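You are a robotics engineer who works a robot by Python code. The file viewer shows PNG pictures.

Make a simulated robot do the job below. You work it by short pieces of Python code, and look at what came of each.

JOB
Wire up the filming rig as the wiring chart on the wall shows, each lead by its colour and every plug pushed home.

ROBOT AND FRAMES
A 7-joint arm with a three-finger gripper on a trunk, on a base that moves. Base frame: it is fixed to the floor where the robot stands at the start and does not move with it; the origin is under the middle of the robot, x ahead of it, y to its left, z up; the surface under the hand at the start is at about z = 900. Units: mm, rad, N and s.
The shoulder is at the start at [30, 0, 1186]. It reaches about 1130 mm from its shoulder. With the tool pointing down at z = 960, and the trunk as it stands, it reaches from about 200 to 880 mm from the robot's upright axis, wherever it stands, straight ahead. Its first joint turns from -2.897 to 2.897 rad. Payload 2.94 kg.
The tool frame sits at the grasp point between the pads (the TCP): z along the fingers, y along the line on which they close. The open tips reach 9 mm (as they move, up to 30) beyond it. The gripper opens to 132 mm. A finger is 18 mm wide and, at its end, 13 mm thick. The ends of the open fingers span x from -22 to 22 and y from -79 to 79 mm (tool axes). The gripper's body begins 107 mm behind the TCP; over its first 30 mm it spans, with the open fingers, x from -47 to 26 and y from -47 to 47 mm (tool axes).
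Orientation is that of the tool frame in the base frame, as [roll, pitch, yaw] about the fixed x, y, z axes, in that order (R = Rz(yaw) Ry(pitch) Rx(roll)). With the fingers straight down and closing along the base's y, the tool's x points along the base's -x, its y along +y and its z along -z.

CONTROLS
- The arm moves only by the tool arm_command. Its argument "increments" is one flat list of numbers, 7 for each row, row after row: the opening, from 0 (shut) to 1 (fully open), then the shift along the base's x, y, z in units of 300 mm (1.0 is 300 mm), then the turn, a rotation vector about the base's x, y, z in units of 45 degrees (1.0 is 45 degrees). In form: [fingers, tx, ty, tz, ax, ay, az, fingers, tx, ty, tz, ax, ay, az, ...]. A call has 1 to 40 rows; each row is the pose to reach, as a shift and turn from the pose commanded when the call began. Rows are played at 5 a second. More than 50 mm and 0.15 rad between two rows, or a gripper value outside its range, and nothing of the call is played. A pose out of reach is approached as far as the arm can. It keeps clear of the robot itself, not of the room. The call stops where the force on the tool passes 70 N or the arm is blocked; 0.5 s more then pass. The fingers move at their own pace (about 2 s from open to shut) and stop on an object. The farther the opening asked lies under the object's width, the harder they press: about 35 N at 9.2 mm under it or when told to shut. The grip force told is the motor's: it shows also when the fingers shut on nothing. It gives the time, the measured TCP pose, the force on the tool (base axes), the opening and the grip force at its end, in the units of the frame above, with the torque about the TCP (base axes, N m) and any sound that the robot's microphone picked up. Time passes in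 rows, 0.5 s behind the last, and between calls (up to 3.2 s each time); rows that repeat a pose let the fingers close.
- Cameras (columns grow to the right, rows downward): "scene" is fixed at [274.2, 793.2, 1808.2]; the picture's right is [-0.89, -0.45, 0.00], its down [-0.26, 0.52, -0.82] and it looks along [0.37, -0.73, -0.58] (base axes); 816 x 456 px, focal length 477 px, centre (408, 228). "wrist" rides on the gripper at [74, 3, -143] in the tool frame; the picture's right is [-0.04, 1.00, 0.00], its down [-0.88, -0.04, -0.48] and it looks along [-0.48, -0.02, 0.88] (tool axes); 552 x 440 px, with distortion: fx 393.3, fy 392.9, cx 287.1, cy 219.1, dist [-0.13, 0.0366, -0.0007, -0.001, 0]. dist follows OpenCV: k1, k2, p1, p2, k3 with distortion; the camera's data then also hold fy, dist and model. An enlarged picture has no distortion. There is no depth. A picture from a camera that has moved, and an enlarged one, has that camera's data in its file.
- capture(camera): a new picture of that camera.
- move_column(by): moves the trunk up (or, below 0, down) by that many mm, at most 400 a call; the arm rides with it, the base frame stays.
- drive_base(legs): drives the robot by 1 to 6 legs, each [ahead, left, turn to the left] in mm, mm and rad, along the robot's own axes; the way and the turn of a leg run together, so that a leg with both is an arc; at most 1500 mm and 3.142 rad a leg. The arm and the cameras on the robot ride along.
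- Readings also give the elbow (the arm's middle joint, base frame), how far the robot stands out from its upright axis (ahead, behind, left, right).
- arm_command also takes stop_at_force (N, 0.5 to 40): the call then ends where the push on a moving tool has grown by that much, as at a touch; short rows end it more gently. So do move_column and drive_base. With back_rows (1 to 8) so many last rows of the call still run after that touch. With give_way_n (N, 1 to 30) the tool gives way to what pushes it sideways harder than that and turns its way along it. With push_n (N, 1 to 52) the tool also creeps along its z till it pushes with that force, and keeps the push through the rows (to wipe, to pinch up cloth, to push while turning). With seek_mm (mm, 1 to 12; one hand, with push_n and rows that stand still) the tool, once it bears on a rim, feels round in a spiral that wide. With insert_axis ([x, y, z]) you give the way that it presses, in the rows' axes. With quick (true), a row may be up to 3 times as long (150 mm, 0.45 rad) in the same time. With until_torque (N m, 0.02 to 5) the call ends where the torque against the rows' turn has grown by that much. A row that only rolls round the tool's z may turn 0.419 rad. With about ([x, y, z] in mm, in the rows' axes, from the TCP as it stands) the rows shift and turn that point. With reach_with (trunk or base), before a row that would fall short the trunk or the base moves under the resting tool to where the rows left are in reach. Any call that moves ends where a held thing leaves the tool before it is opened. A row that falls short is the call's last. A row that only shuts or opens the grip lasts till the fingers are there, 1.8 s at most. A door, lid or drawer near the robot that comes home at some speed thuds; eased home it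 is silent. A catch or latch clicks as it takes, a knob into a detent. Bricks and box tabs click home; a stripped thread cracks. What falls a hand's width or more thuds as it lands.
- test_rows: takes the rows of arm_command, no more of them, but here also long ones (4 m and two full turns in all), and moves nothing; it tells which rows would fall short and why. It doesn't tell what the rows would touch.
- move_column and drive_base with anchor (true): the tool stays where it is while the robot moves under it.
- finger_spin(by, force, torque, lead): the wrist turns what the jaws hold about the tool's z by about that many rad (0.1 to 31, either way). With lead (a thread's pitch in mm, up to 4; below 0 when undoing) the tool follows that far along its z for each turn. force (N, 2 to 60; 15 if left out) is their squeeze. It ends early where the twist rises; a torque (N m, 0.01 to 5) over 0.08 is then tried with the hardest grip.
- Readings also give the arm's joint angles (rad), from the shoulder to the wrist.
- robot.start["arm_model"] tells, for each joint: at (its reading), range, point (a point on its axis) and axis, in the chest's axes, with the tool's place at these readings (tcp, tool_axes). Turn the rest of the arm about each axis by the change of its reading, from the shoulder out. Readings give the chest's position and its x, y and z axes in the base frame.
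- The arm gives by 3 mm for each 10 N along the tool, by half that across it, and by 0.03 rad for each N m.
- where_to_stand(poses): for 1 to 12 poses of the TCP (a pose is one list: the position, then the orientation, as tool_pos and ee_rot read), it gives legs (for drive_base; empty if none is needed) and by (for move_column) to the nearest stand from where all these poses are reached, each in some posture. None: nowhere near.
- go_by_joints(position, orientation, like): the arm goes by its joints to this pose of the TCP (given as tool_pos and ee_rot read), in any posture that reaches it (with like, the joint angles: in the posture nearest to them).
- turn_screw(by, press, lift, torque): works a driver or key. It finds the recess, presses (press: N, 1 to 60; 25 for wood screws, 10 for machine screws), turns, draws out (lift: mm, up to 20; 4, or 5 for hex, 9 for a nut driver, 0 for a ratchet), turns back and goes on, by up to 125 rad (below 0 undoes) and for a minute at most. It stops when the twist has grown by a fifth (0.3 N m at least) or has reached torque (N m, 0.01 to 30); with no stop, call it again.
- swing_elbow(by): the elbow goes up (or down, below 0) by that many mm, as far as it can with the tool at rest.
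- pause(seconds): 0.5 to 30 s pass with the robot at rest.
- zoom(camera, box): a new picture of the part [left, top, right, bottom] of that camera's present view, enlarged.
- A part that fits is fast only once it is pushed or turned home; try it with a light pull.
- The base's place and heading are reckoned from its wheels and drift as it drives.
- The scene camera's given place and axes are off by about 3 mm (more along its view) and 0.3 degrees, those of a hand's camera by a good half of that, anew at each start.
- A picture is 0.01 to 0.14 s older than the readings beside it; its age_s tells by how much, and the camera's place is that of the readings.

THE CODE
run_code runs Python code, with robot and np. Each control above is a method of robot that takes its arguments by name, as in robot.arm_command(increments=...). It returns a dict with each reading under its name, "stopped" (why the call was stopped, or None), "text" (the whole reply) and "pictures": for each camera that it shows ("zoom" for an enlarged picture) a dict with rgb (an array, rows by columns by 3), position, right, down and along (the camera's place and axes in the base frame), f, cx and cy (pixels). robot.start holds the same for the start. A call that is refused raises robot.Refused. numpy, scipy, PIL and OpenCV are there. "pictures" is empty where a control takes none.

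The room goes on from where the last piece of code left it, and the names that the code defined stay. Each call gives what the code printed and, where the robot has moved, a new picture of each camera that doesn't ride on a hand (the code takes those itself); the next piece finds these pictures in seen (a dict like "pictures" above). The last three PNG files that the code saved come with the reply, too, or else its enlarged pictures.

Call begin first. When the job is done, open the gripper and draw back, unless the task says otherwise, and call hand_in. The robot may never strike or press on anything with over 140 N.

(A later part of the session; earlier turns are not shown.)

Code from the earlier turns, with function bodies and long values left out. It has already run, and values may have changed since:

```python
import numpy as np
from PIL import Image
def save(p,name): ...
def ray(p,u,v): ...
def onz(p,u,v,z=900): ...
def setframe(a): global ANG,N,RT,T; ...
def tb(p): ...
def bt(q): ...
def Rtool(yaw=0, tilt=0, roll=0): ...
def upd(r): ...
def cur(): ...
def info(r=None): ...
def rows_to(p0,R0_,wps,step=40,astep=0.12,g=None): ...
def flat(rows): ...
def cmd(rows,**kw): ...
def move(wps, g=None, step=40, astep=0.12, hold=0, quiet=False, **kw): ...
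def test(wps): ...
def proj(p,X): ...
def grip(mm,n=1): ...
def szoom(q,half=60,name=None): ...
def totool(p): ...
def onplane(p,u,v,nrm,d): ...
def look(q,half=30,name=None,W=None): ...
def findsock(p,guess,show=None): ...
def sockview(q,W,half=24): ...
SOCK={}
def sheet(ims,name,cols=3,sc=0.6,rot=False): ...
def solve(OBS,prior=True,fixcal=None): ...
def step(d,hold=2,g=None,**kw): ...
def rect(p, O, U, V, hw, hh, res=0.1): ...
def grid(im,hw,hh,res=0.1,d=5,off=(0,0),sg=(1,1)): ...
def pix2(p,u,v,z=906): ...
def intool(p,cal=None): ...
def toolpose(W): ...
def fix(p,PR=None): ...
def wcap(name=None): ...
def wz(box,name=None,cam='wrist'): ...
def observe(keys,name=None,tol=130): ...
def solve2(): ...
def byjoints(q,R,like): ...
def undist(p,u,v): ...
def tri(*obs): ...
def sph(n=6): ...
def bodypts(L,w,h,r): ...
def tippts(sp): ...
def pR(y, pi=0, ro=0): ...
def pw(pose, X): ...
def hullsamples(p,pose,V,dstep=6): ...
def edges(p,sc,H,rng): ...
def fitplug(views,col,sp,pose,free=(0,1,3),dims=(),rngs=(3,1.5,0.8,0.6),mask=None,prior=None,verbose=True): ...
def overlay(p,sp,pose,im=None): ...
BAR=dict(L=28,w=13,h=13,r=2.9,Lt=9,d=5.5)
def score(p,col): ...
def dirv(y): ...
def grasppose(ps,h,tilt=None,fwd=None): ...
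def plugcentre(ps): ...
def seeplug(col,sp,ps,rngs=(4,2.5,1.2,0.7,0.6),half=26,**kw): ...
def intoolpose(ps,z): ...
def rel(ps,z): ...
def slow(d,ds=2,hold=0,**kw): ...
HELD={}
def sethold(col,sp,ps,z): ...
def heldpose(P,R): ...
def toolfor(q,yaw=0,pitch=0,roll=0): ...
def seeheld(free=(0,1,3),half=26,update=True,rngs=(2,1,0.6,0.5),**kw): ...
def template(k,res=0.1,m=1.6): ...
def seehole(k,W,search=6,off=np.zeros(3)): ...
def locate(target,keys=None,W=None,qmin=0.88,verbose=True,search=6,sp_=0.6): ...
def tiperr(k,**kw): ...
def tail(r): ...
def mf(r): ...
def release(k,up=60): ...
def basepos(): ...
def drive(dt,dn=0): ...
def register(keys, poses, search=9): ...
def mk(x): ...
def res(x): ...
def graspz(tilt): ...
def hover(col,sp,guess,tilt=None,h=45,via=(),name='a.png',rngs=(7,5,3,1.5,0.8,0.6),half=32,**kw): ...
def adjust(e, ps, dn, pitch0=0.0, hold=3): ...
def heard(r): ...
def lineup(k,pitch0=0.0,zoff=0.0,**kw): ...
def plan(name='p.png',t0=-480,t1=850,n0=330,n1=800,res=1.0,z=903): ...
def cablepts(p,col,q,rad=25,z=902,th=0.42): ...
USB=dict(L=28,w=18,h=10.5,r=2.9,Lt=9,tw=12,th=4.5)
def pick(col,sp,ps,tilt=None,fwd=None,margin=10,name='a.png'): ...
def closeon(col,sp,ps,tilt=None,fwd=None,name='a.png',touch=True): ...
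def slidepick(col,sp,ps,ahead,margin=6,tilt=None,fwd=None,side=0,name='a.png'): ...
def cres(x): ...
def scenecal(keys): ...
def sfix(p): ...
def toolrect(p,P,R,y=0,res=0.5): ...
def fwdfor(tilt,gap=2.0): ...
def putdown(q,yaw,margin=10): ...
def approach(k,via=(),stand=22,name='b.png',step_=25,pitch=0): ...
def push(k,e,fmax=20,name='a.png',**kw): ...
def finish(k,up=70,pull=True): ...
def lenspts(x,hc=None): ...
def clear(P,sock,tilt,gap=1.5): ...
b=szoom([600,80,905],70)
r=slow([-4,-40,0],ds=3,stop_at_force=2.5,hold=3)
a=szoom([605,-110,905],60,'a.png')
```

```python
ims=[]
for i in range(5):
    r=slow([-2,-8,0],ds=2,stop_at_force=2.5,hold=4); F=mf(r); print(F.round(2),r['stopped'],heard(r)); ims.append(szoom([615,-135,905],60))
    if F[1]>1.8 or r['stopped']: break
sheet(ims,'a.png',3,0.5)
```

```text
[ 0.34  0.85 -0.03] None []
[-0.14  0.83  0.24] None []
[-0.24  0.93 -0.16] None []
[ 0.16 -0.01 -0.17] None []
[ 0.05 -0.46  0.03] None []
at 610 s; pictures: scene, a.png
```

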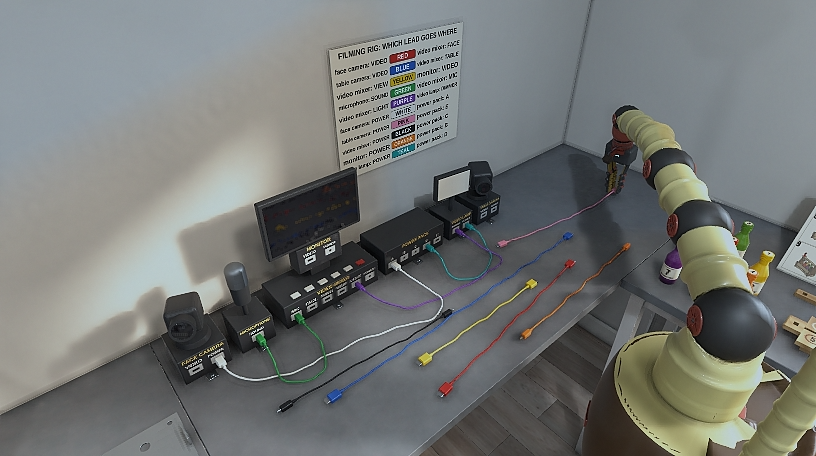

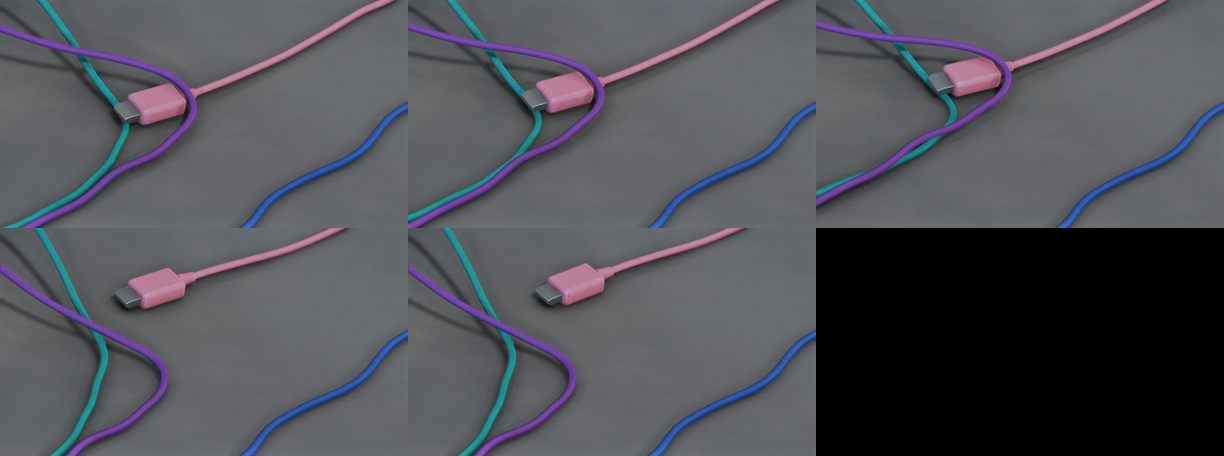

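```python
move([([610,-600,1010],Rtool(-80,11)),([680,-440,1050],Rtool(-30,12)),([705,-300,1020],Rtool(0,13))],step=20)
e=approach('tcP',via=[([712,-262,985],Rtool(0,13.5))],stand=18,step_=15,pitch=2.5)
plan(t0=-600,t1=400,n0=480)
```

```text
tcp(ntz) [ 704.8 -298.  1021.1] F [0.1 0.2 0. ] Tq [-0.02  0.    0.01] open 17.8 gf 34.9 stop None t 615.8 
   err [ 0.2 -2.  -1.1] [-0.03 -0.45  0.08]
tcp(ntz) [ 726.6 -258.5  958.7] F [-0.2  0.8  0.3] Tq [ 0.01 -0.02  0.03] open 17.8 gf 35.7 stop None t 617.9 
   err [-0.2  0.4 -0.6] [-0.19  0.25 -0.26]
fit [ 756.83 -258.51  932.92   -0.63    2.74    0.17] {} med 0.083 inl 116 / 129
   shift in hand [ 0.05 -0.24  0.   -0.84  0.    0.  ]
   holes [('tcP', 0.97), ('tcV', 0.25)]
   corr [0.12 0.13 0.13] [ 0.   -0.01  0.  ] chi 0.1
tip-socket [-17.83  -0.6    1.38] yaw,pitch,roll [-0.63  2.75  0.17] seen
at 618 s; pictures: scene, b.png, p.png
```

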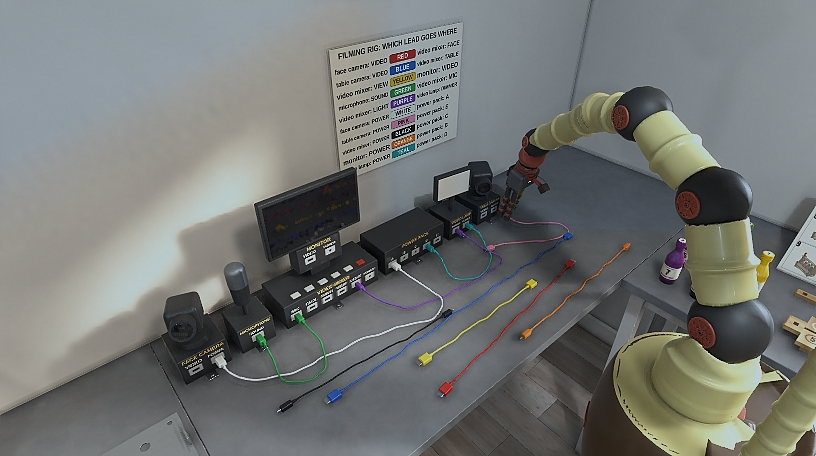

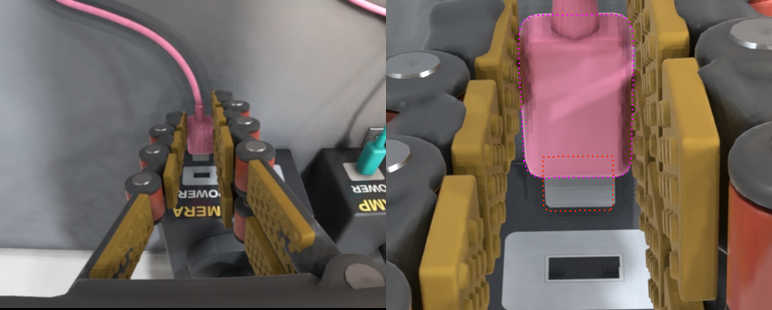

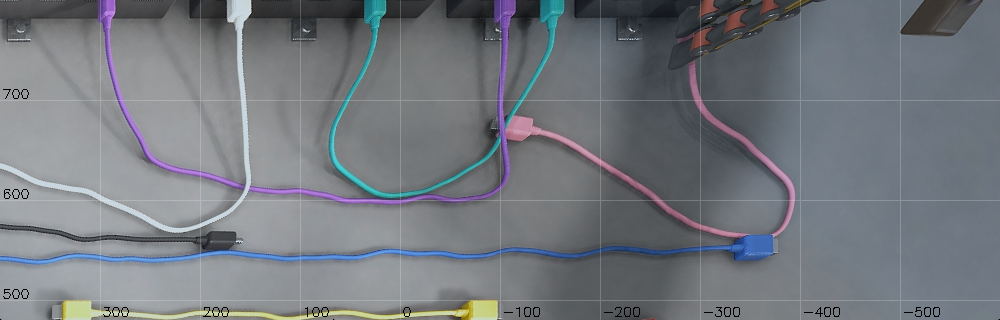

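```python
e=lineup('tcP',pitch0=2.5); ok=push('tcP',e)
if ok and finish('tcP'):
    pk=hover('pink',USB,(672,-103,88),via=[([680,-200,1050],Rtool(40,6))],h=60,name='b.png',half=40)
```

```text
tip-socket [-17.83  -0.6    1.38] yaw,pitch,roll [-0.63  2.75  0.17] seen
tip-socket [-10.06  -0.26   0.47] yaw,pitch,roll [-0.07  2.47 -0.24] seen
tip-socket [-3.17  0.57 -1.43] yaw,pitch,roll [-0.05  2.39 -0.17] TARGET NOT SEEN
tip-socket [-4.5  -0.57 -0.5 ] yaw,pitch,roll [-0.07  2.47 -0.22] seen
 in: [-2.9  1.2  0.3] [0.01 0.05 0.01] True []
tip-socket [ 3.16  0.21 -0.31] yaw,pitch,roll [-0.11  2.02 -0.2 ] TARGET NOT SEEN
 push: [-9.4  1.5  2.5] [0.05 0.15 0.03] False ['heard: snap']
tip-socket [ 8.44 -0.25  0.28] yaw,pitch,roll [ 0.1   1.73 -0.1 ] TARGET NOT SEEN
fit [ 783.47 -258.23  932.11   -0.23    1.73   -0.1 ] {} med 0.089 inl 111 / 128
   shift in hand [ 0.25 -0.1   0.   -0.33  0.    0.  ]
snap True
tip-socket [ 8.45 -0.25  0.29] yaw,pitch,roll [ 0.1   1.74 -0.1 ] TARGET NOT SEEN
 pull [1.6 2.6 1.5] []
 pull [ 5.8  2.  -0.7] []
tip-socket [8.59 0.32 0.56] yaw,pitch,roll [ 0.17  2.69 -0.08] TARGET NOT SEEN
tcp(ntz) [ 719.6 -258.4 1036.5] F [-0.   0.1  0. ] Tq [-0.01  0.02  0.02] open 27.6 gf 0.1 stop None t 633.5 
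fit [ 674.37 -100.24  905.25   79.58    0.      0.  ] {} med 0.211 inl 106 / 134
at 637 s; pictures: scene, a.png, b.png
```

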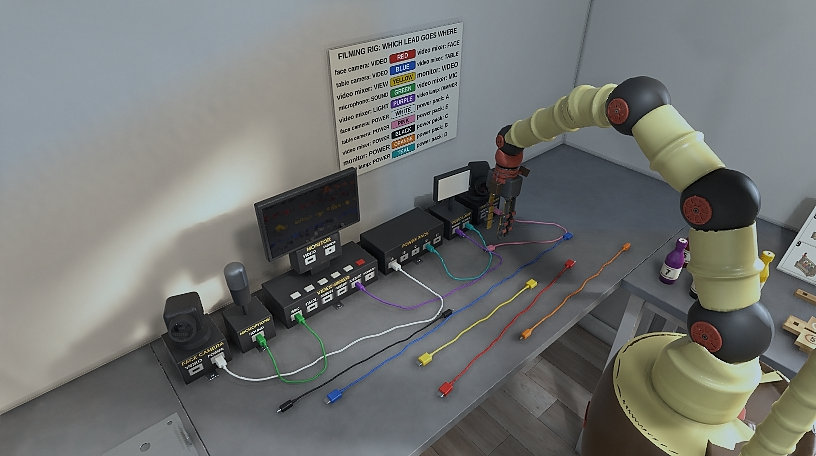

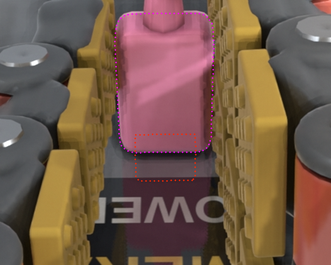

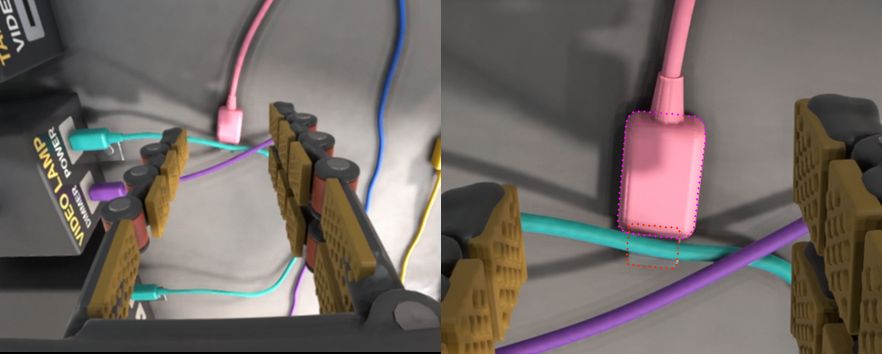

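```python
pk=slidepick('pink',USB,pk,-16,margin=7,name='b.png')
```

```text
tcp(ntz) [ 666.  -143.9  932.5] F [0.1 0.3 0.3] Tq [-0.02  0.   -0.04] open 24.7 gf 0.2 stop stopped in row 7: the force on the tool changed by as much as was asked; the commanded pose now lies on the row's line, as far along as the tool got t 642.3 
 rel [ 44.62   0.16 -26.71   0.98]
 rel [ 25.91  -1.87 -27.17 -14.81]
 rel [ 25.06  -2.92 -26.94 -16.74]
 rel [ 28.48   4.96 -26.27  -2.81]
 rel [ 23.4   -6.51 -27.11 -20.86]
 rel [ 28.43   0.48 -26.11 -13.19]
at 649 s; pictures: scene, b.png
```

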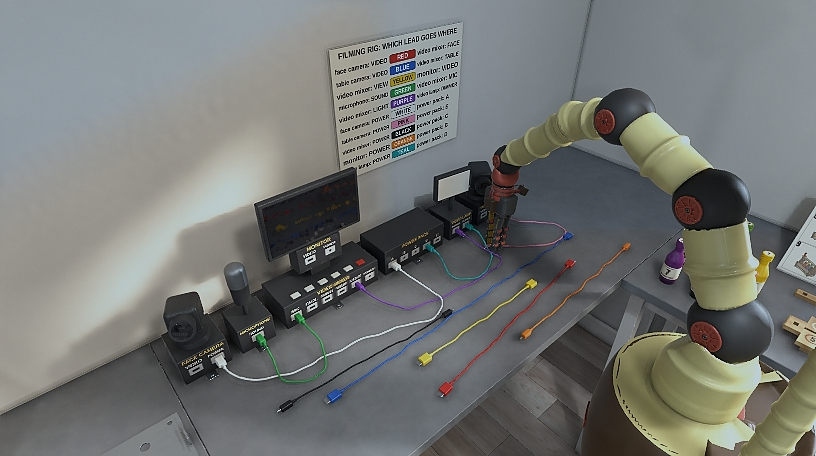

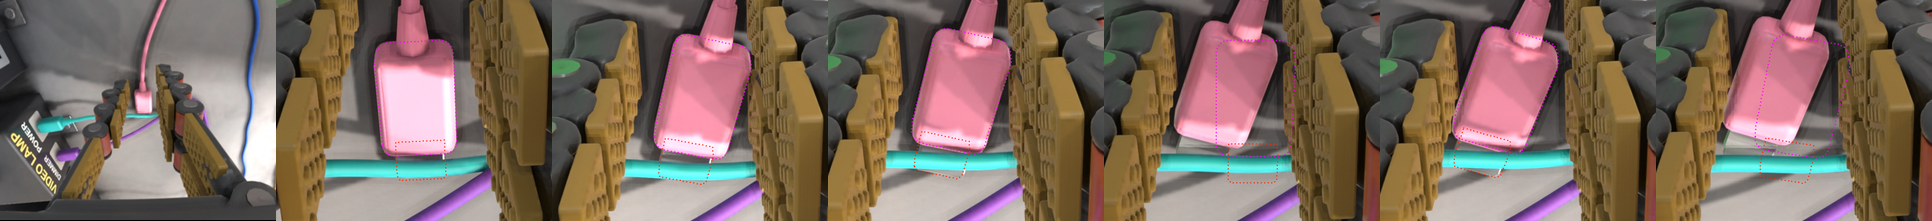

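```python
slow([0,0,-5],ds=1.5,stop_at_force=2.5); info(); grip(0,2)
W=wcap(); xa=-tb(W['R'][:,0]); yaw=np.degrees(np.arctan2(xa[1],xa[0])); P=tb(W['P'])
ps=np.r_[(P+26*dirv(yaw))[:2],P[2]+905.25-graspz(4),yaw,0,0]
ps,z=seeplug('pink',USB,ps,rngs=(5,3,2,1,.6)); print(rel(ps,z).round(2))
Image.fromarray(overlay(z,USB,ps)).save('a.png')
```

```text
tcp(ntz) [ 673.7 -128.1  930.6] F [0.9 0.2 0.7] Tq [-0.02 -0.01  0.02] open 24.7 gf 0.1 stop stopped in row 3: the force on the tool changed by as much as was asked; the commanded pose now lies on the row's line, as far along as the tool got t 650.5 
tcp(ntz) [ 674.1 -127.8  930.6] F [-0.5  0.3  0.5] Tq [0.   0.   0.01] open 19.0 gf 34.4 stop None t 651.7 
fit [ 679.91 -102.74  905.28   72.43    0.      0.  ] {} med 0.102 inl 112 / 131
[ 25.13  -1.99 -25.46  -7.24]
at 652 s; pictures: scene, a.png
```

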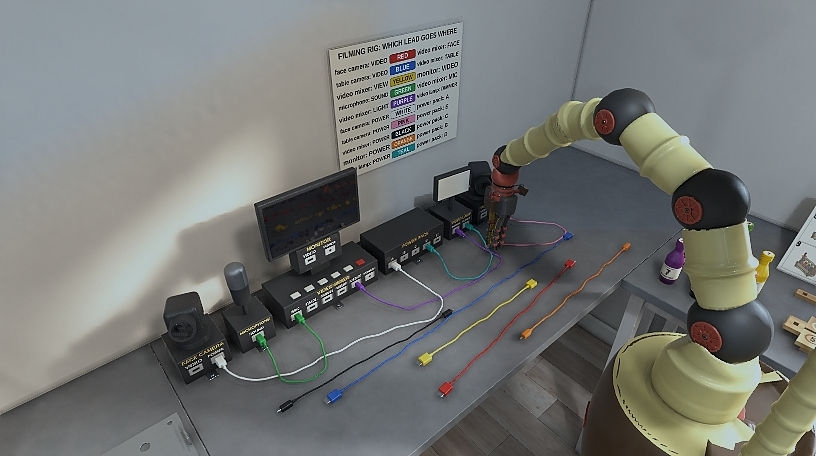

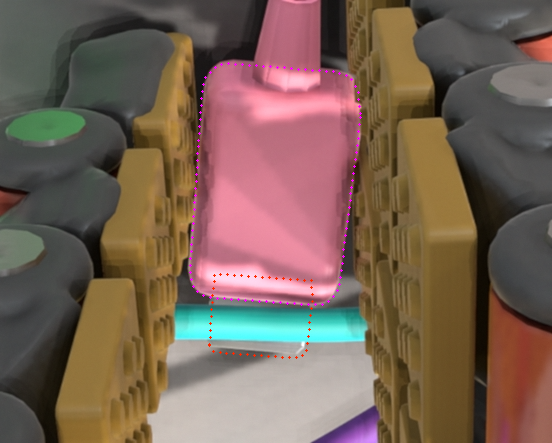

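```python
sethold('pink',USB,ps,z)
step([0,0,1.5],hold=0); slow(-22*dirv(ps[3]),ds=3,stop_at_force=4)
P,R=cur(); pc=heldpose(P,R); print(pc.round(1))
move(toolfor(pc[:3],55),step=10,hold=1,quiet=True); slow([0,0,-5],ds=1.5,stop_at_force=2.5)
grip(22.5,2)
ps,z=seeplug('pink',USB,np.r_[pc[:2],905.25,55,0,0],rngs=(5,3,2,1,.6)); print(rel(ps,z).round(2)); i1=overlay(z,USB,ps)
move([grasppose(ps,1.0)],hold=2,quiet=True)
ps,z=seeplug('pink',USB,ps,rngs=(5,3,2,1,.6)); print(rel(ps,z).round(2)); i2=overlay(z,USB,ps)
sheet([i1,i2],'b.png',2,0.6)
```

```text
[ 673.1 -124.6  908.4   72.4   -0.    -0.1]
tcp(ntz) [ 660.2 -145.3  930.2] F [-0.2  0.4  0.2] Tq [-0.02 -0.01 -0.01] open 22.4 gf 0.1 stop None t 657.5 
fit [ 675.83 -124.84  905.25   44.08    0.      0.  ] {} med 0.197 inl 73 / 131
[ 25.13  -4.78 -25.19 -18.19]
fit [ 675.21 -124.67  905.25   45.39    0.      0.  ] {} med 0.103 inl 86 / 131
[ 26.53  -0.04 -26.32   1.49]
at 659 s; pictures: scene, b.png
```

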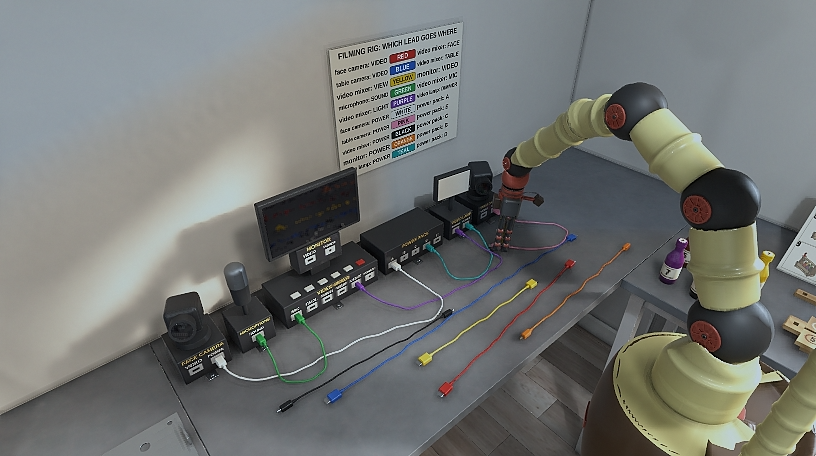

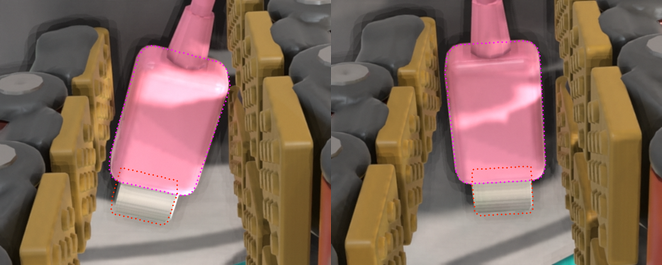

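```python
if closeon('pink',USB,ps):
    step([0,0,70],hold=0)
    r=move([([690,-60,1010],Rtool(25,4)),([728,0,1000],Rtool(0,4))],step=15)
    e=approach('ppE',stand=16,step_=15); plan(t0=-600,t1=400,n0=480)
```

```text
tcp(ntz) [ 657.  -143.3  931.3] F [ 0.2 -0.6 -0.3] Tq [ 0.   -0.03  0.  ] open 22.4 gf 0.0 stop stopped in row 3: the force on the tool changed by as much as was asked; the commanded pose now lies on the row's line, as far along as the tool got t 659.7 
 rel [ 26.96  -0.61 -25.46   1.35]
tcp(ntz) [ 657.8 -142.5  930.6] F [ 0.2 -0.1 -0.4] Tq [ 0.   -0.03  0.02] open 18.3 gf 34.3 stop None t 660.9 
fit [ 676.16 -123.92  905.36   42.73   -0.04    0.12] {} med 0.1 inl 120 / 131
   shift in hand [-0.43 -0.06  0.   -2.53  0.    0.  ]
 rel [ 26.59  -0.29 -25.48  -1.17]
tcp(ntz) [ 727.    -2.  1000.7] F [-0.3  0.3 -1.3] Tq [-0.01 -0.03 -0.03] open 18.3 gf 35.1 stop None t 664.4 
   err [ 1.   2.  -0.7] [ 0.15  0.18 -0.19]
tcp(ntz) [733.5   5.2 956.2] F [ 0.4 -0.1  0. ] Tq [-0.02  0.05 -0.01] open 18.3 gf 35.0 stop None t 665.9 
   err [-1.3 -1.1  1.4] [ 0.11 -0.32 -0.1 ]
fit [759.45   4.9  930.64   0.13  -0.36  -0.07] {} med 0.08 inl 117 / 131
   shift in hand [ 0.04 -0.02  0.    0.02  0.    0.  ]
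   holes [('ppE', 0.95), ('ppC', 0.97), ('ppB', 0.97)]
   corr [-0.4  -0.43  0.23] [ 0.04 -0.   -0.04] chi 1.6
tip-socket [-15.72   0.18  -1.28] yaw,pitch,roll [ 0.09 -0.36 -0.03] seen
at 666 s; pictures: scene, a.png, b.png, p.png
```

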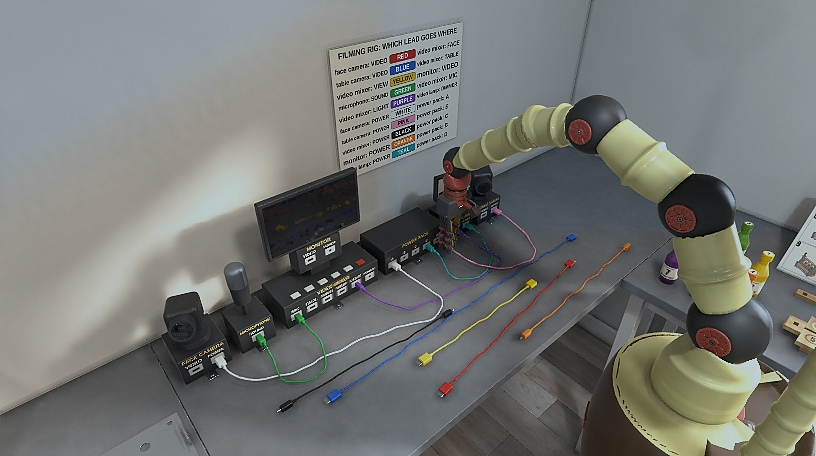

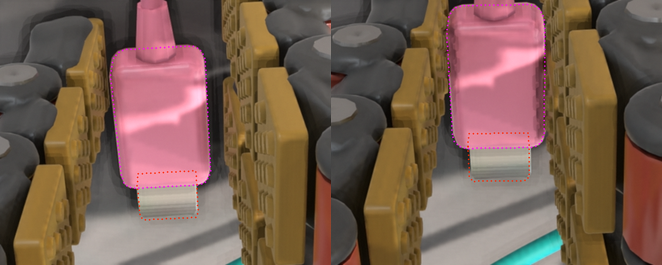

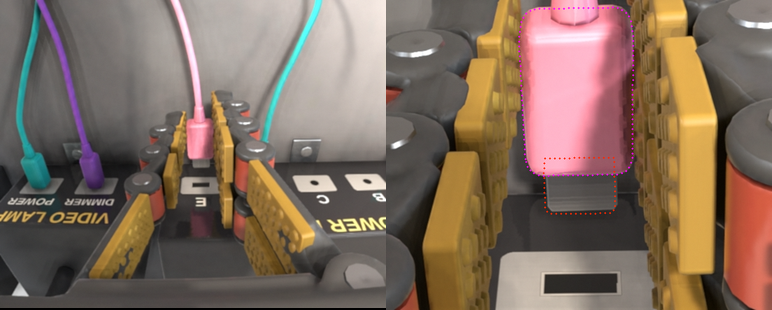

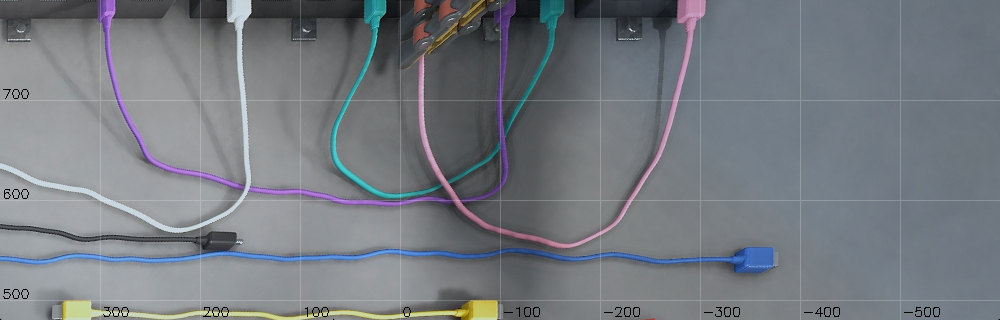

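```python
e=lineup('ppE'); ok=push('ppE',e)
HDMI=dict(L=28,w=21,h=11,r=2.9,Lt=9,tw=14,th=4.5)
if ok and finish('ppE'):
    pb=hover('blue',HDMI,(541,-372,-90),via=[([620,-200,1050],Rtool(-45,6))],tilt=11,name=None,dims=('w',))
    zA=look(plugcentre(pb),28)
    move(([520,-350,975],Rtool(-25,25)),g=80/132,hold=3,quiet=True); zB=look(plugcentre(pb),28)
    ps,sp=fitplug([zA,zB],'blue',HDMI,pb,free=(0,1,2,3),dims=('w','h','r','L'),rngs=(3,1.5,0.8,0.6,0.6))
    sheet([overlay(zA,sp,ps),overlay(zB,sp,ps)],'b.png',2,0.9)
```

```text
tip-socket [-15.72   0.18  -1.28] yaw,pitch,roll [ 0.09 -0.36 -0.03] seen
tip-socket [-8.63  0.16  0.72] yaw,pitch,roll [ 0.07 -0.33 -0.07] seen
tip-socket [-4.92  0.47  0.48] yaw,pitch,roll [ 0.08 -0.36 -0.05] seen
 in: [ 1.2 -0.5  0.8] [-0.01 -0.04 -0.01] True []
tip-socket [ 4.4   0.23 -0.96] yaw,pitch,roll [ 0.   -0.73 -0.14] TARGET NOT SEEN
 push: [-9.  -0.9  2.8] [-0.    0.16 -0.01] False []
tip-socket [ 8.71  0.3  -1.21] yaw,pitch,roll [ 0.07 -1.24 -0.09] TARGET NOT SEEN
 push: [-11.6  -0.4   3. ] [ 0.02  0.16 -0.02] False ['heard: snap']
tip-socket [ 9.95  0.13 -1.  ] yaw,pitch,roll [-0.06 -1.26 -0.1 ] TARGET NOT SEEN
fit [784.93   4.17 931.58  -0.47  -1.24  -0.09] {} med 0.093 inl 122 / 131
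   shift in hand [-0.37 -0.13  0.   -0.37  0.    0.  ]
snap True
tip-socket [ 9.95  0.14 -1.01] yaw,pitch,roll [-0.06 -1.26 -0.1 ] TARGET NOT SEEN
 pull [-0.3 -1.1  1.9] []
 pull [ 6.  -0.6 -0.2] []
tip-socket [ 9.66 -0.06 -0.45] yaw,pitch,roll [-0.07 -0.35 -0.13] TARGET NOT SEEN
tcp(ntz) [ 739.8    4.9 1036.1] F [ 0.2  0.8 -0.2] Tq [-0.02  0.01  0.02] open 27.7 gf 0.0 stop None t 682.2 
fit [ 538.23 -365.25  905.5   -91.22    0.      0.  ] {'w': np.float64(21.24)} med 0.031 inl 126 / 145
fit [ 538.21 -364.06  904.81  -91.44    0.      0.  ] {'w': np.float64(21.26), 'h': np.float64(12.05), 'r': np.float64(2.96), 'L': np.float64(28.22)} med 0.035 inl 232 / 242
at 689 s; pictures: scene, a.png, b.png
```

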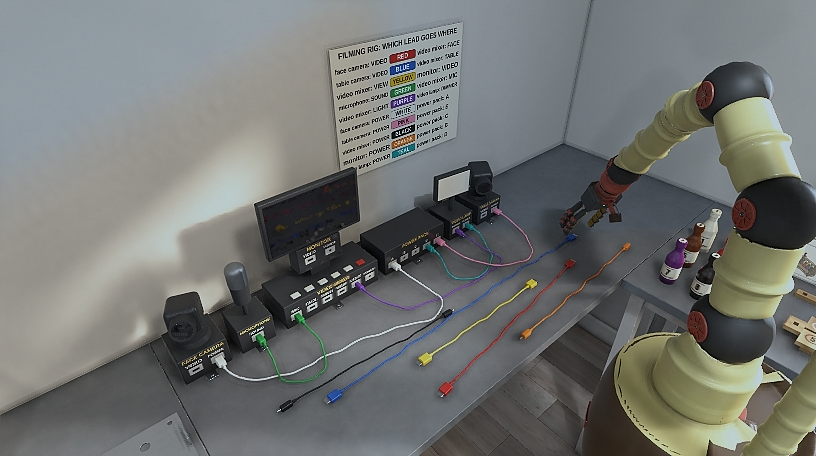

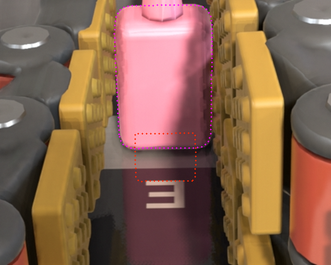

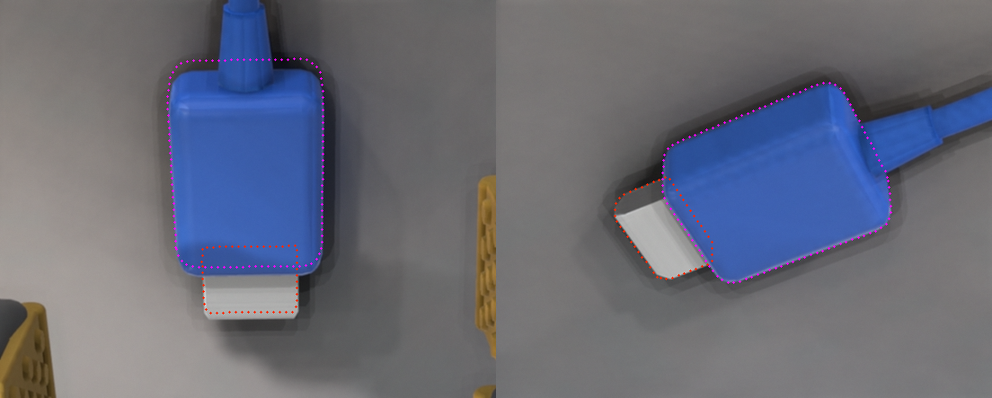

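```python
HDMI=dict(L=28,w=21,h=12,r=2.9,Lt=9,tw=14,th=4.5)
pb=hover('blue',HDMI,(538.2,-365,-91.3),tilt=11,name=None,via=[([525,-345,1000],Rtool(-50,15))])
if pick('blue',HDMI,pb,tilt=11,fwd=fwdfor(11)):
    step([0,0,60],hold=0)
    move([([600,-290,1020],Rtool(-55,12)),([690,-215,1010],Rtool(-5,13))],step=20,quiet=True)
    e=approach('tcV',via=[([712,-208,985],Rtool(0,13.5))],stand=18,step_=15,pitch=2.5); plan(t0=-400,t1=700,n0=450)
```

```text
fit [ 537.89 -362.22  906.    -91.05    0.      0.  ] {} med 0.03 inl 145 / 145
 rel [ 28.34  -0.81 -44.73  -0.1 ]
 rel [ 29.19  -0.25 -44.75  -0.03]
tcp(ntz) [ 539.  -332.9  933.9] F [0.9 1.  0. ] Tq [ 0.   -0.01  0.  ] open 30.7 gf 0.0 stop stopped in row 5: the force on the tool changed by as much as was asked; the commanded pose now lies on the row's line, as far along as the tool got t 695.7 
 rel [ 29.18   0.21 -26.91   0.  ]
tcp(ntz) [ 538.4 -332.7  933.9] F [ 0.  -0.1  0.5] Tq [ 0.01 -0.06  0.03] open 20.6 gf 34.8 stop None t 697.0 
fit [ 537.94 -362.55  906.5   -91.84   -0.02   -0.1 ] {} med 0.076 inl 115 / 141
   shift in hand [-0.11  0.01  0.   -0.79  0.    0.  ]
 rel [ 29.17   0.04 -26.92  -0.81]
tcp(ntz) [ 727.4 -209.5  957.8] F [ 0.2 -0.7 -0.7] Tq [ 0.04  0.01 -0.02] open 20.6 gf 34.5 stop None t 703.8 
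   err [-0.9  1.4 -0.5] [ 0.46 -0.08 -0.04]
fit [ 757.28 -209.28  931.94   -0.61    2.45   -0.43] {} med 0.089 inl 100 / 127
   shift in hand [ 0.07 -0.27  0.   -0.6   0.    0.  ]
   holes [('tcV', 0.98)]
   corr [ 0.14 -0.88  0.15] [-0.01 -0.01 -0.03] chi 2.4
tip-socket [-17.36  -2.6    0.39] yaw,pitch,roll [-0.64  2.46 -0.45] seen
at 704 s; pictures: scene, a.png, b.png, p.png
```

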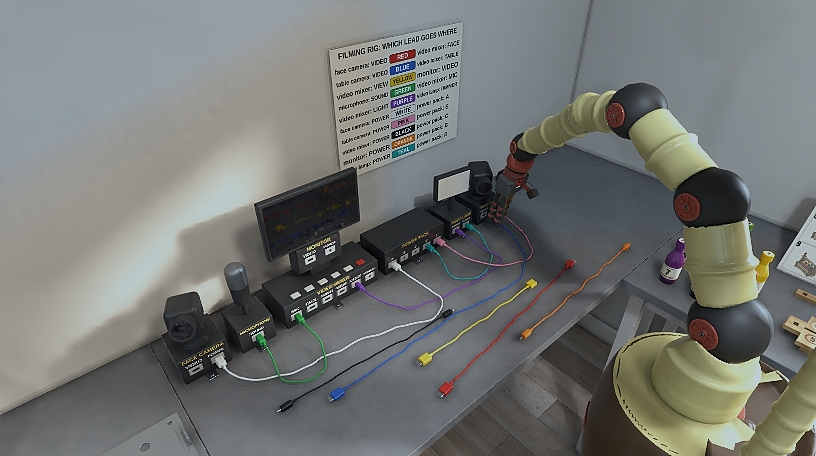

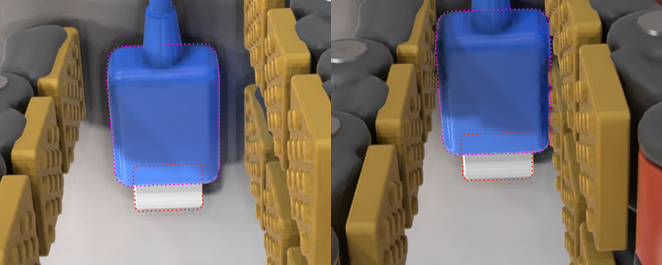

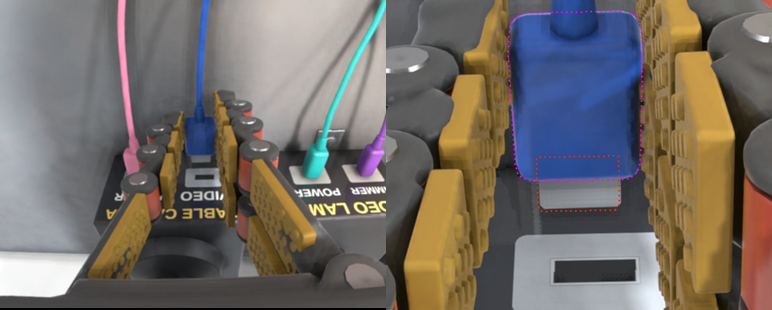

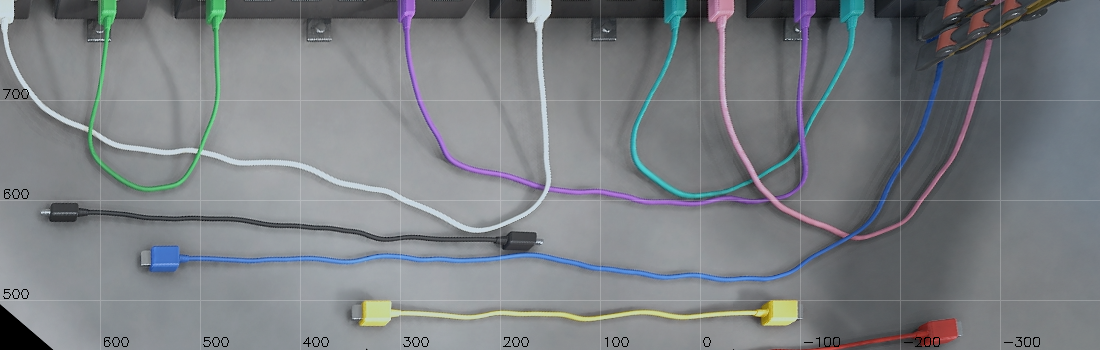

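```python
e=lineup('tcV',pitch0=2.5); ok=push('tcV',e)
if ok and finish('tcV'):
    move(([640,0,1060],Rtool(0,10)),g=1,quiet=True)
    drive(340)
```

```text
tip-socket [-17.36  -2.6    0.39] yaw,pitch,roll [-0.64  2.46 -0.45] seen
tip-socket [-8.71 -0.05 -0.17] yaw,pitch,roll [-0.09  2.6   0.19] seen
tip-socket [-5.17  0.36  0.63] yaw,pitch,roll [-0.1   2.6   0.15] seen
 in: [-1.5 -1.4 -0.2] [-0.07  0.02 -0.09] True []
tip-socket [2.39 1.59 0.2 ] yaw,pitch,roll [-0.27  2.55  0.06] TARGET NOT SEEN
 push: [-11.2  -2.3   4.2] [-0.05  0.15 -0.11] False ['heard: snap']
tip-socket [ 8.36  0.01 -0.3 ] yaw,pitch,roll [-0.23  2.25  0.08] TARGET NOT SEEN
fit [ 783.06 -207.66  931.44   -0.51    2.25    0.08] {} med 0.115 inl 108 / 128
   shift in hand [-0.08 -0.03  0.   -0.28  0.    0.  ]
snap True
tip-socket [ 8.4   0.03 -0.31] yaw,pitch,roll [-0.23  2.25  0.08] TARGET NOT SEEN
 pull [ 2.  -2.2  1.5] []
 pull [ 3.8 -1.9  0.7] []
tip-socket [ 8.38  0.63 -0.48] yaw,pitch,roll [-0.42  2.96  0.13] TARGET NOT SEEN
tcp(ntz) [ 719.5 -208.4 1035.2] F [-0.1 -0.   0.7] Tq [ 0.02 -0.    0.  ] open 30.8 gf 0.1 stop None t 718.9 
tcp(ntz) [ 636.7  348.3 1060.9] F [-0.4 -0.7 -0.1] Tq [-0.04  0.02 -0.02] open 132.0 gf 0.1 stop None t 723.0 
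(array([ -4.96135287, 357.57794252]), 0.008) []
at 723 s; pictures: scene, a.png
```

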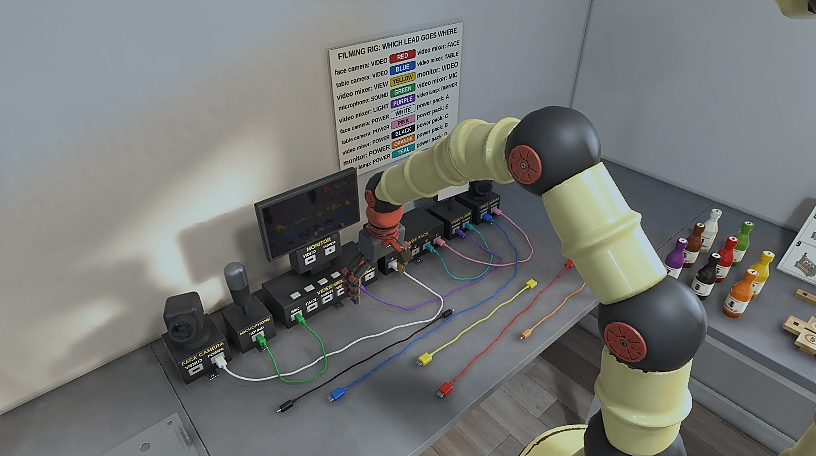

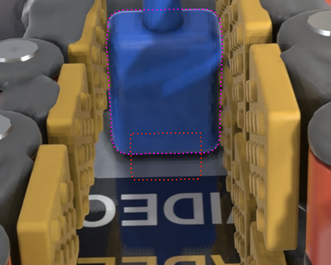

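```python
register(list(SOCK),[([690,400,1020],Rtool(0,20)),([700,360,1080],Rtool(30,20)),([700,450,1010],Rtool(-30,10)),([700,170,1010],Rtool(0,10))],search=14)
pbR=hover('black',BAR,(560,170,-90),via=[([600,200,1030],Rtool(-45,4))],h=55,name='b.png',half=45)
plan(t0=-400,t1=800,n0=330)
```

```text
[('mxV', [4.5, 3.6]), ('mxT', [3.6, 3.7]), ('mxF', [2.7, 3.9]), ('mnP', [4.4, 1.9]), ('mnV', [3.7, 1.9])]
[('mxP', [4.5, 7.5]), ('mxV', [2.0, 7.9]), ('mxT', [0.7, 8.1]), ('mxF', [-0.7, 8.4]), ('mnP', [2.7, 4.7]), ('mnV', [1.7, 4.6])]
[('ppB', [11.8, 5.0]), ('mxP', [9.5, 5.1]), ('mxV', [7.3, 5.5]), ('mxT', [6.2, 5.7]), ('mxF', [4.9, 5.9])]
[('ppC', [4.1, 2.9]), ('ppB', [3.8, 2.9]), ('mxP', [2.2, 2.8])]
rig shift [3.66 3.53 0.38] yaw -0.17 chi 28.0
face n [786.37 359.74 932.54]
fit [559.88 171.87 906.5  -93.07   0.     0.  ] {} med 0.098 inl 84 / 125
at 735 s; pictures: scene, b.png, p.png
```

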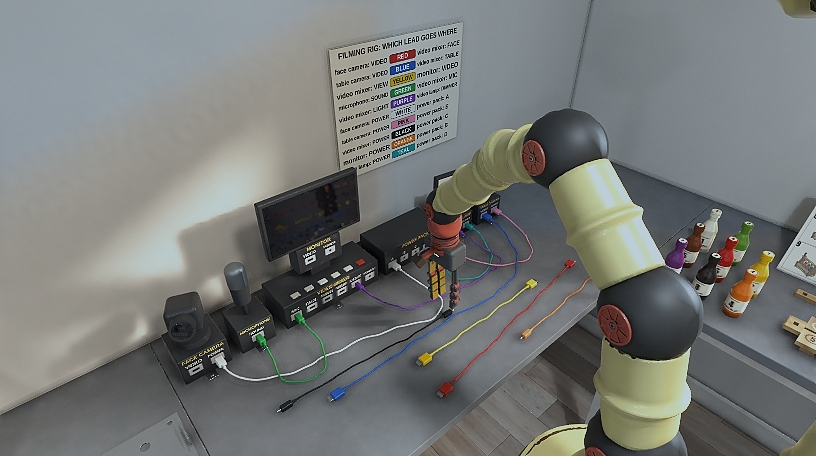

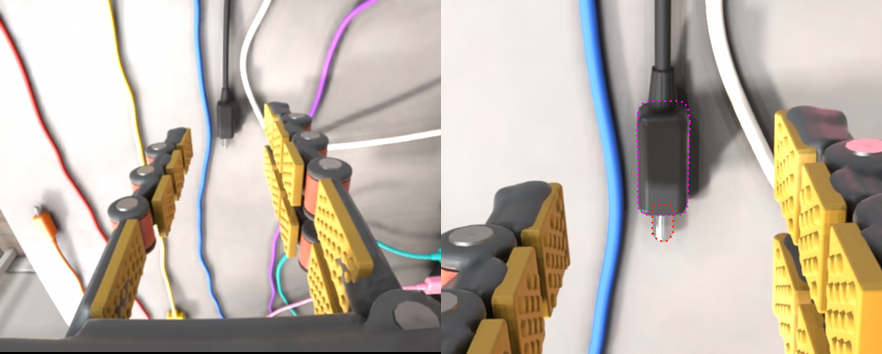

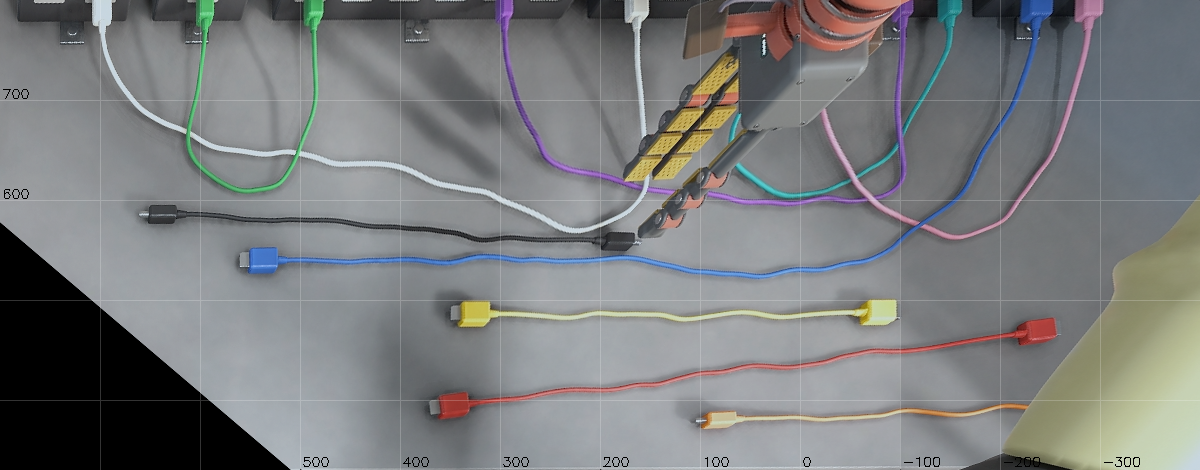

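```python
pbR[3]=-91.5
pbR=slidepick('black',BAR,pbR,95,margin=6,side=3,name='b.png')
```

```text
tcp(ntz) [563.5 102.3 930.1] F [ 0.1 -0.4 -0.2] Tq [-0.01 -0.04  0.01] open 18.4 gf 0.1 stop stopped in row 7: the force on the tool changed by as much as was asked; the commanded pose now lies on the row's line, as far along as the tool got t 741.2 
 rel [-68.82  -0.34 -25.18  -0.13]
 rel [-44.67  -0.63 -25.86  -0.75]
 rel [-20.74  -0.24 -24.1   -1.65]
 rel [  4.91   0.37 -25.72  -1.42]
 rel [ 25.44  -1.75 -25.55  -1.89]
 rel [ 25.98  -0.13 -24.64  -0.82]
at 751 s; pictures: scene, b.png
```

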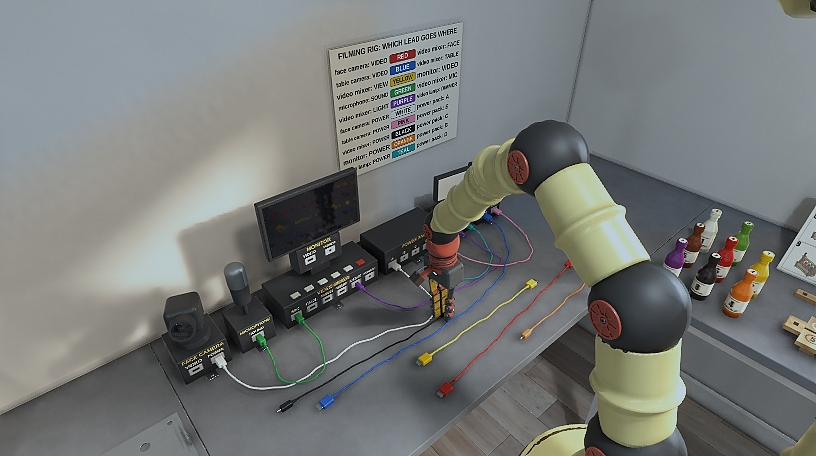

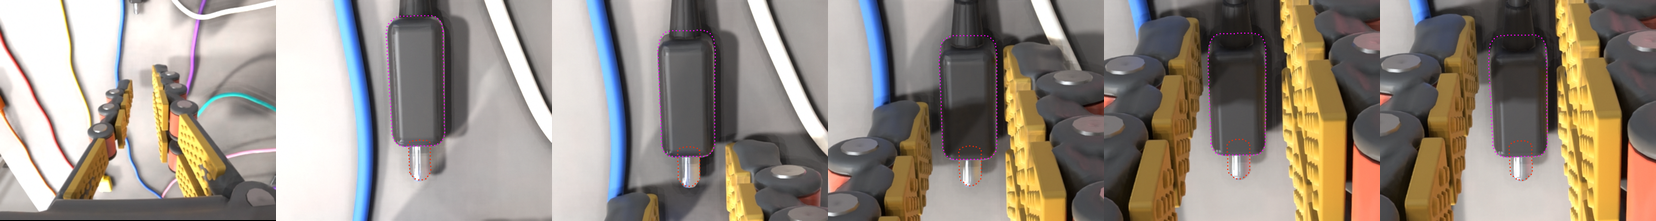

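```python
if closeon('black',BAR,pbR):
    keep={k:np.copy(HELD[k]) for k in('Pt','Rt')}
    step([0,0,70],hold=0)
    r=move([([620,130,1020],Rtool(-55,4)),([715,100,1005],Rtool(-5,4))],step=15)
    e=approach('ppC',stand=16,step_=15); plan(t0=-200,t1=800,n0=450)
```

```text
tcp(ntz) [561.  198.8 931.8] F [ 0.1 -0.6  0.3] Tq [ 0.03 -0.02 -0.01] open 18.4 gf 0.1 stop stopped in row 3: the force on the tool changed by as much as was asked; the commanded pose now lies on the row's line, as far along as the tool got t 752.1 
 rel [ 25.77  -0.56 -24.21  -0.7 ]
tcp(ntz) [561.9 198.4 931. ] F [ 0.3 -0.2 -0.2] Tq [ 0.02 -0.02  0.01] open 13.2 gf 34.9 stop None t 753.2 
fit [560.54 173.2  907.27 -91.51  -0.07  -0.1 ] {} med 0.141 inl 77 / 111
   shift in hand [0.46 0.5  0.   0.6  0.   0.  ]
 rel [ 25.23  -0.16 -24.24  -0.11]
tcp(ntz) [ 716.2   99.8 1004.6] F [-0.1 -0.9 -0.3] Tq [-0.03  0.01  0.  ] open 13.2 gf 34.8 stop None t 757.6 
   err [-1.2  0.2  0.4] [-0.32  0.04  0.05]
tcp(ntz) [735.3  98.7 956.6] F [ 0.7 -0.5 -0.4] Tq [-0.01 -0.03  0.  ] open 13.2 gf 34.9 stop None t 759.1 
   err [ 0.9 -0.6  0.1] [-0.02  0.3   0.13]
fit [760.44  98.1  932.63  -1.83   0.28  -0.03] {} med 0.067 inl 87 / 109
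   shift in hand [-0.07 -0.16  0.   -1.66  0.    0.  ]
   holes [('ppC', 0.95), ('ppB', 0)]
   corr [0.66 0.56 0.51] [ 0.01 -0.03  0.02] chi 2.9
tip-socket [-16.36   0.34   0.72] yaw,pitch,roll [-1.81  0.3  -0.02] seen
at 759 s; pictures: scene, a.png, b.png, p.png
```

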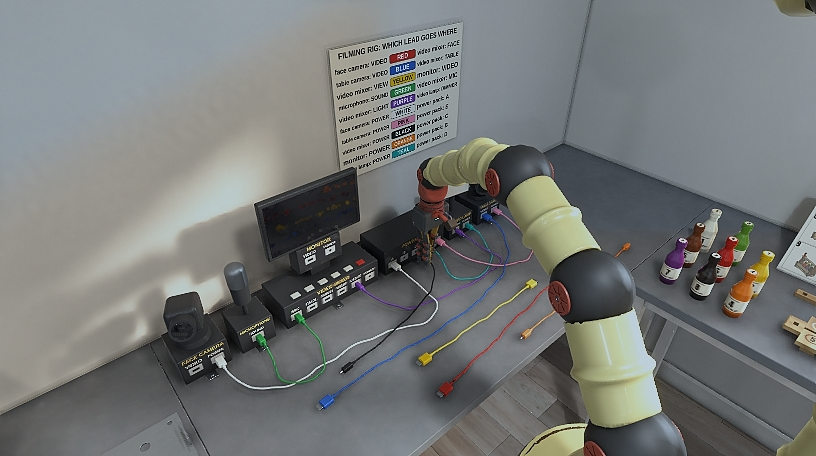

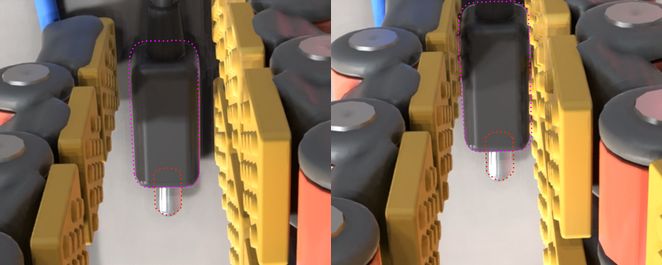

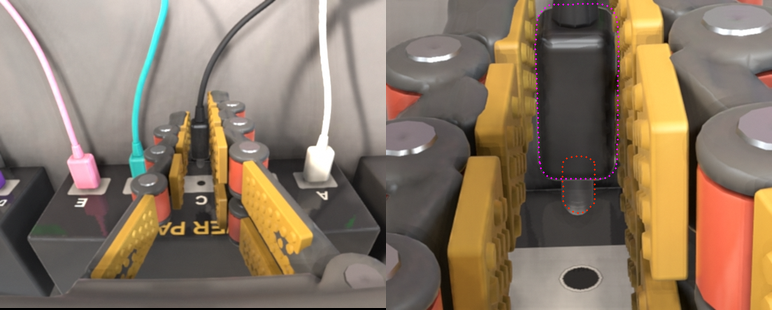

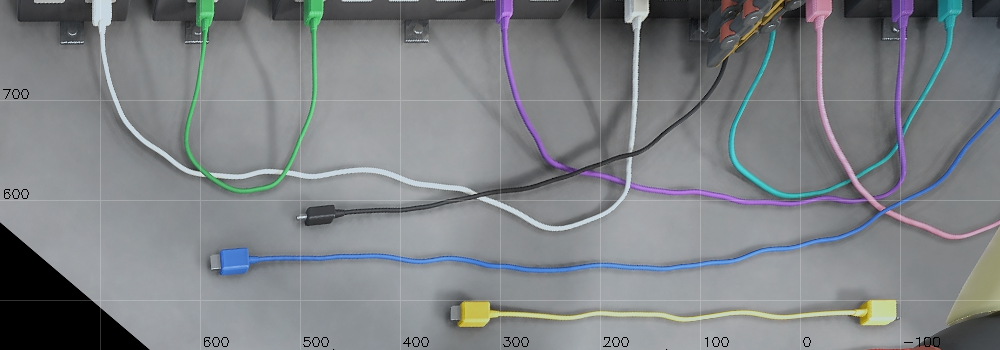

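```python
e=lineup('ppC'); ok=push('ppC',e)
if ok and finish('ppC'):
    plan(t0=0,t1=800,n0=450)
    pbL=hover('black',BAR,(588,480,97),via=[([640,350,1060],Rtool(45,4))],h=50,name='b.png',half=45,rngs=(12,8,5,3,1.5,.8,.6))
```

```text
tip-socket [-16.36   0.34   0.72] yaw,pitch,roll [-1.81  0.3  -0.02] seen
tip-socket [-9.84  0.45  0.66] yaw,pitch,roll [ 0.25 -0.08  0.18] seen
tip-socket [-4.1  -0.01  0.09] yaw,pitch,roll [ 0.23 -0.11  0.17] seen
 in: [0.4 0.5 0. ] [-0.01 -0.01  0.03] True []
tip-socket [-1.44 -0.25 -1.06] yaw,pitch,roll [ 0.25 -0.13  0.2 ] TARGET NOT SEEN
fit [776.04  97.47 931.44  -0.57  -0.13   0.2 ] {} med 0.114 inl 76 / 105
   shift in hand [ 0.01 -0.29  0.   -0.82  0.    0.  ]
NOT ENTERED
at 763 s; pictures: scene, a.png
```

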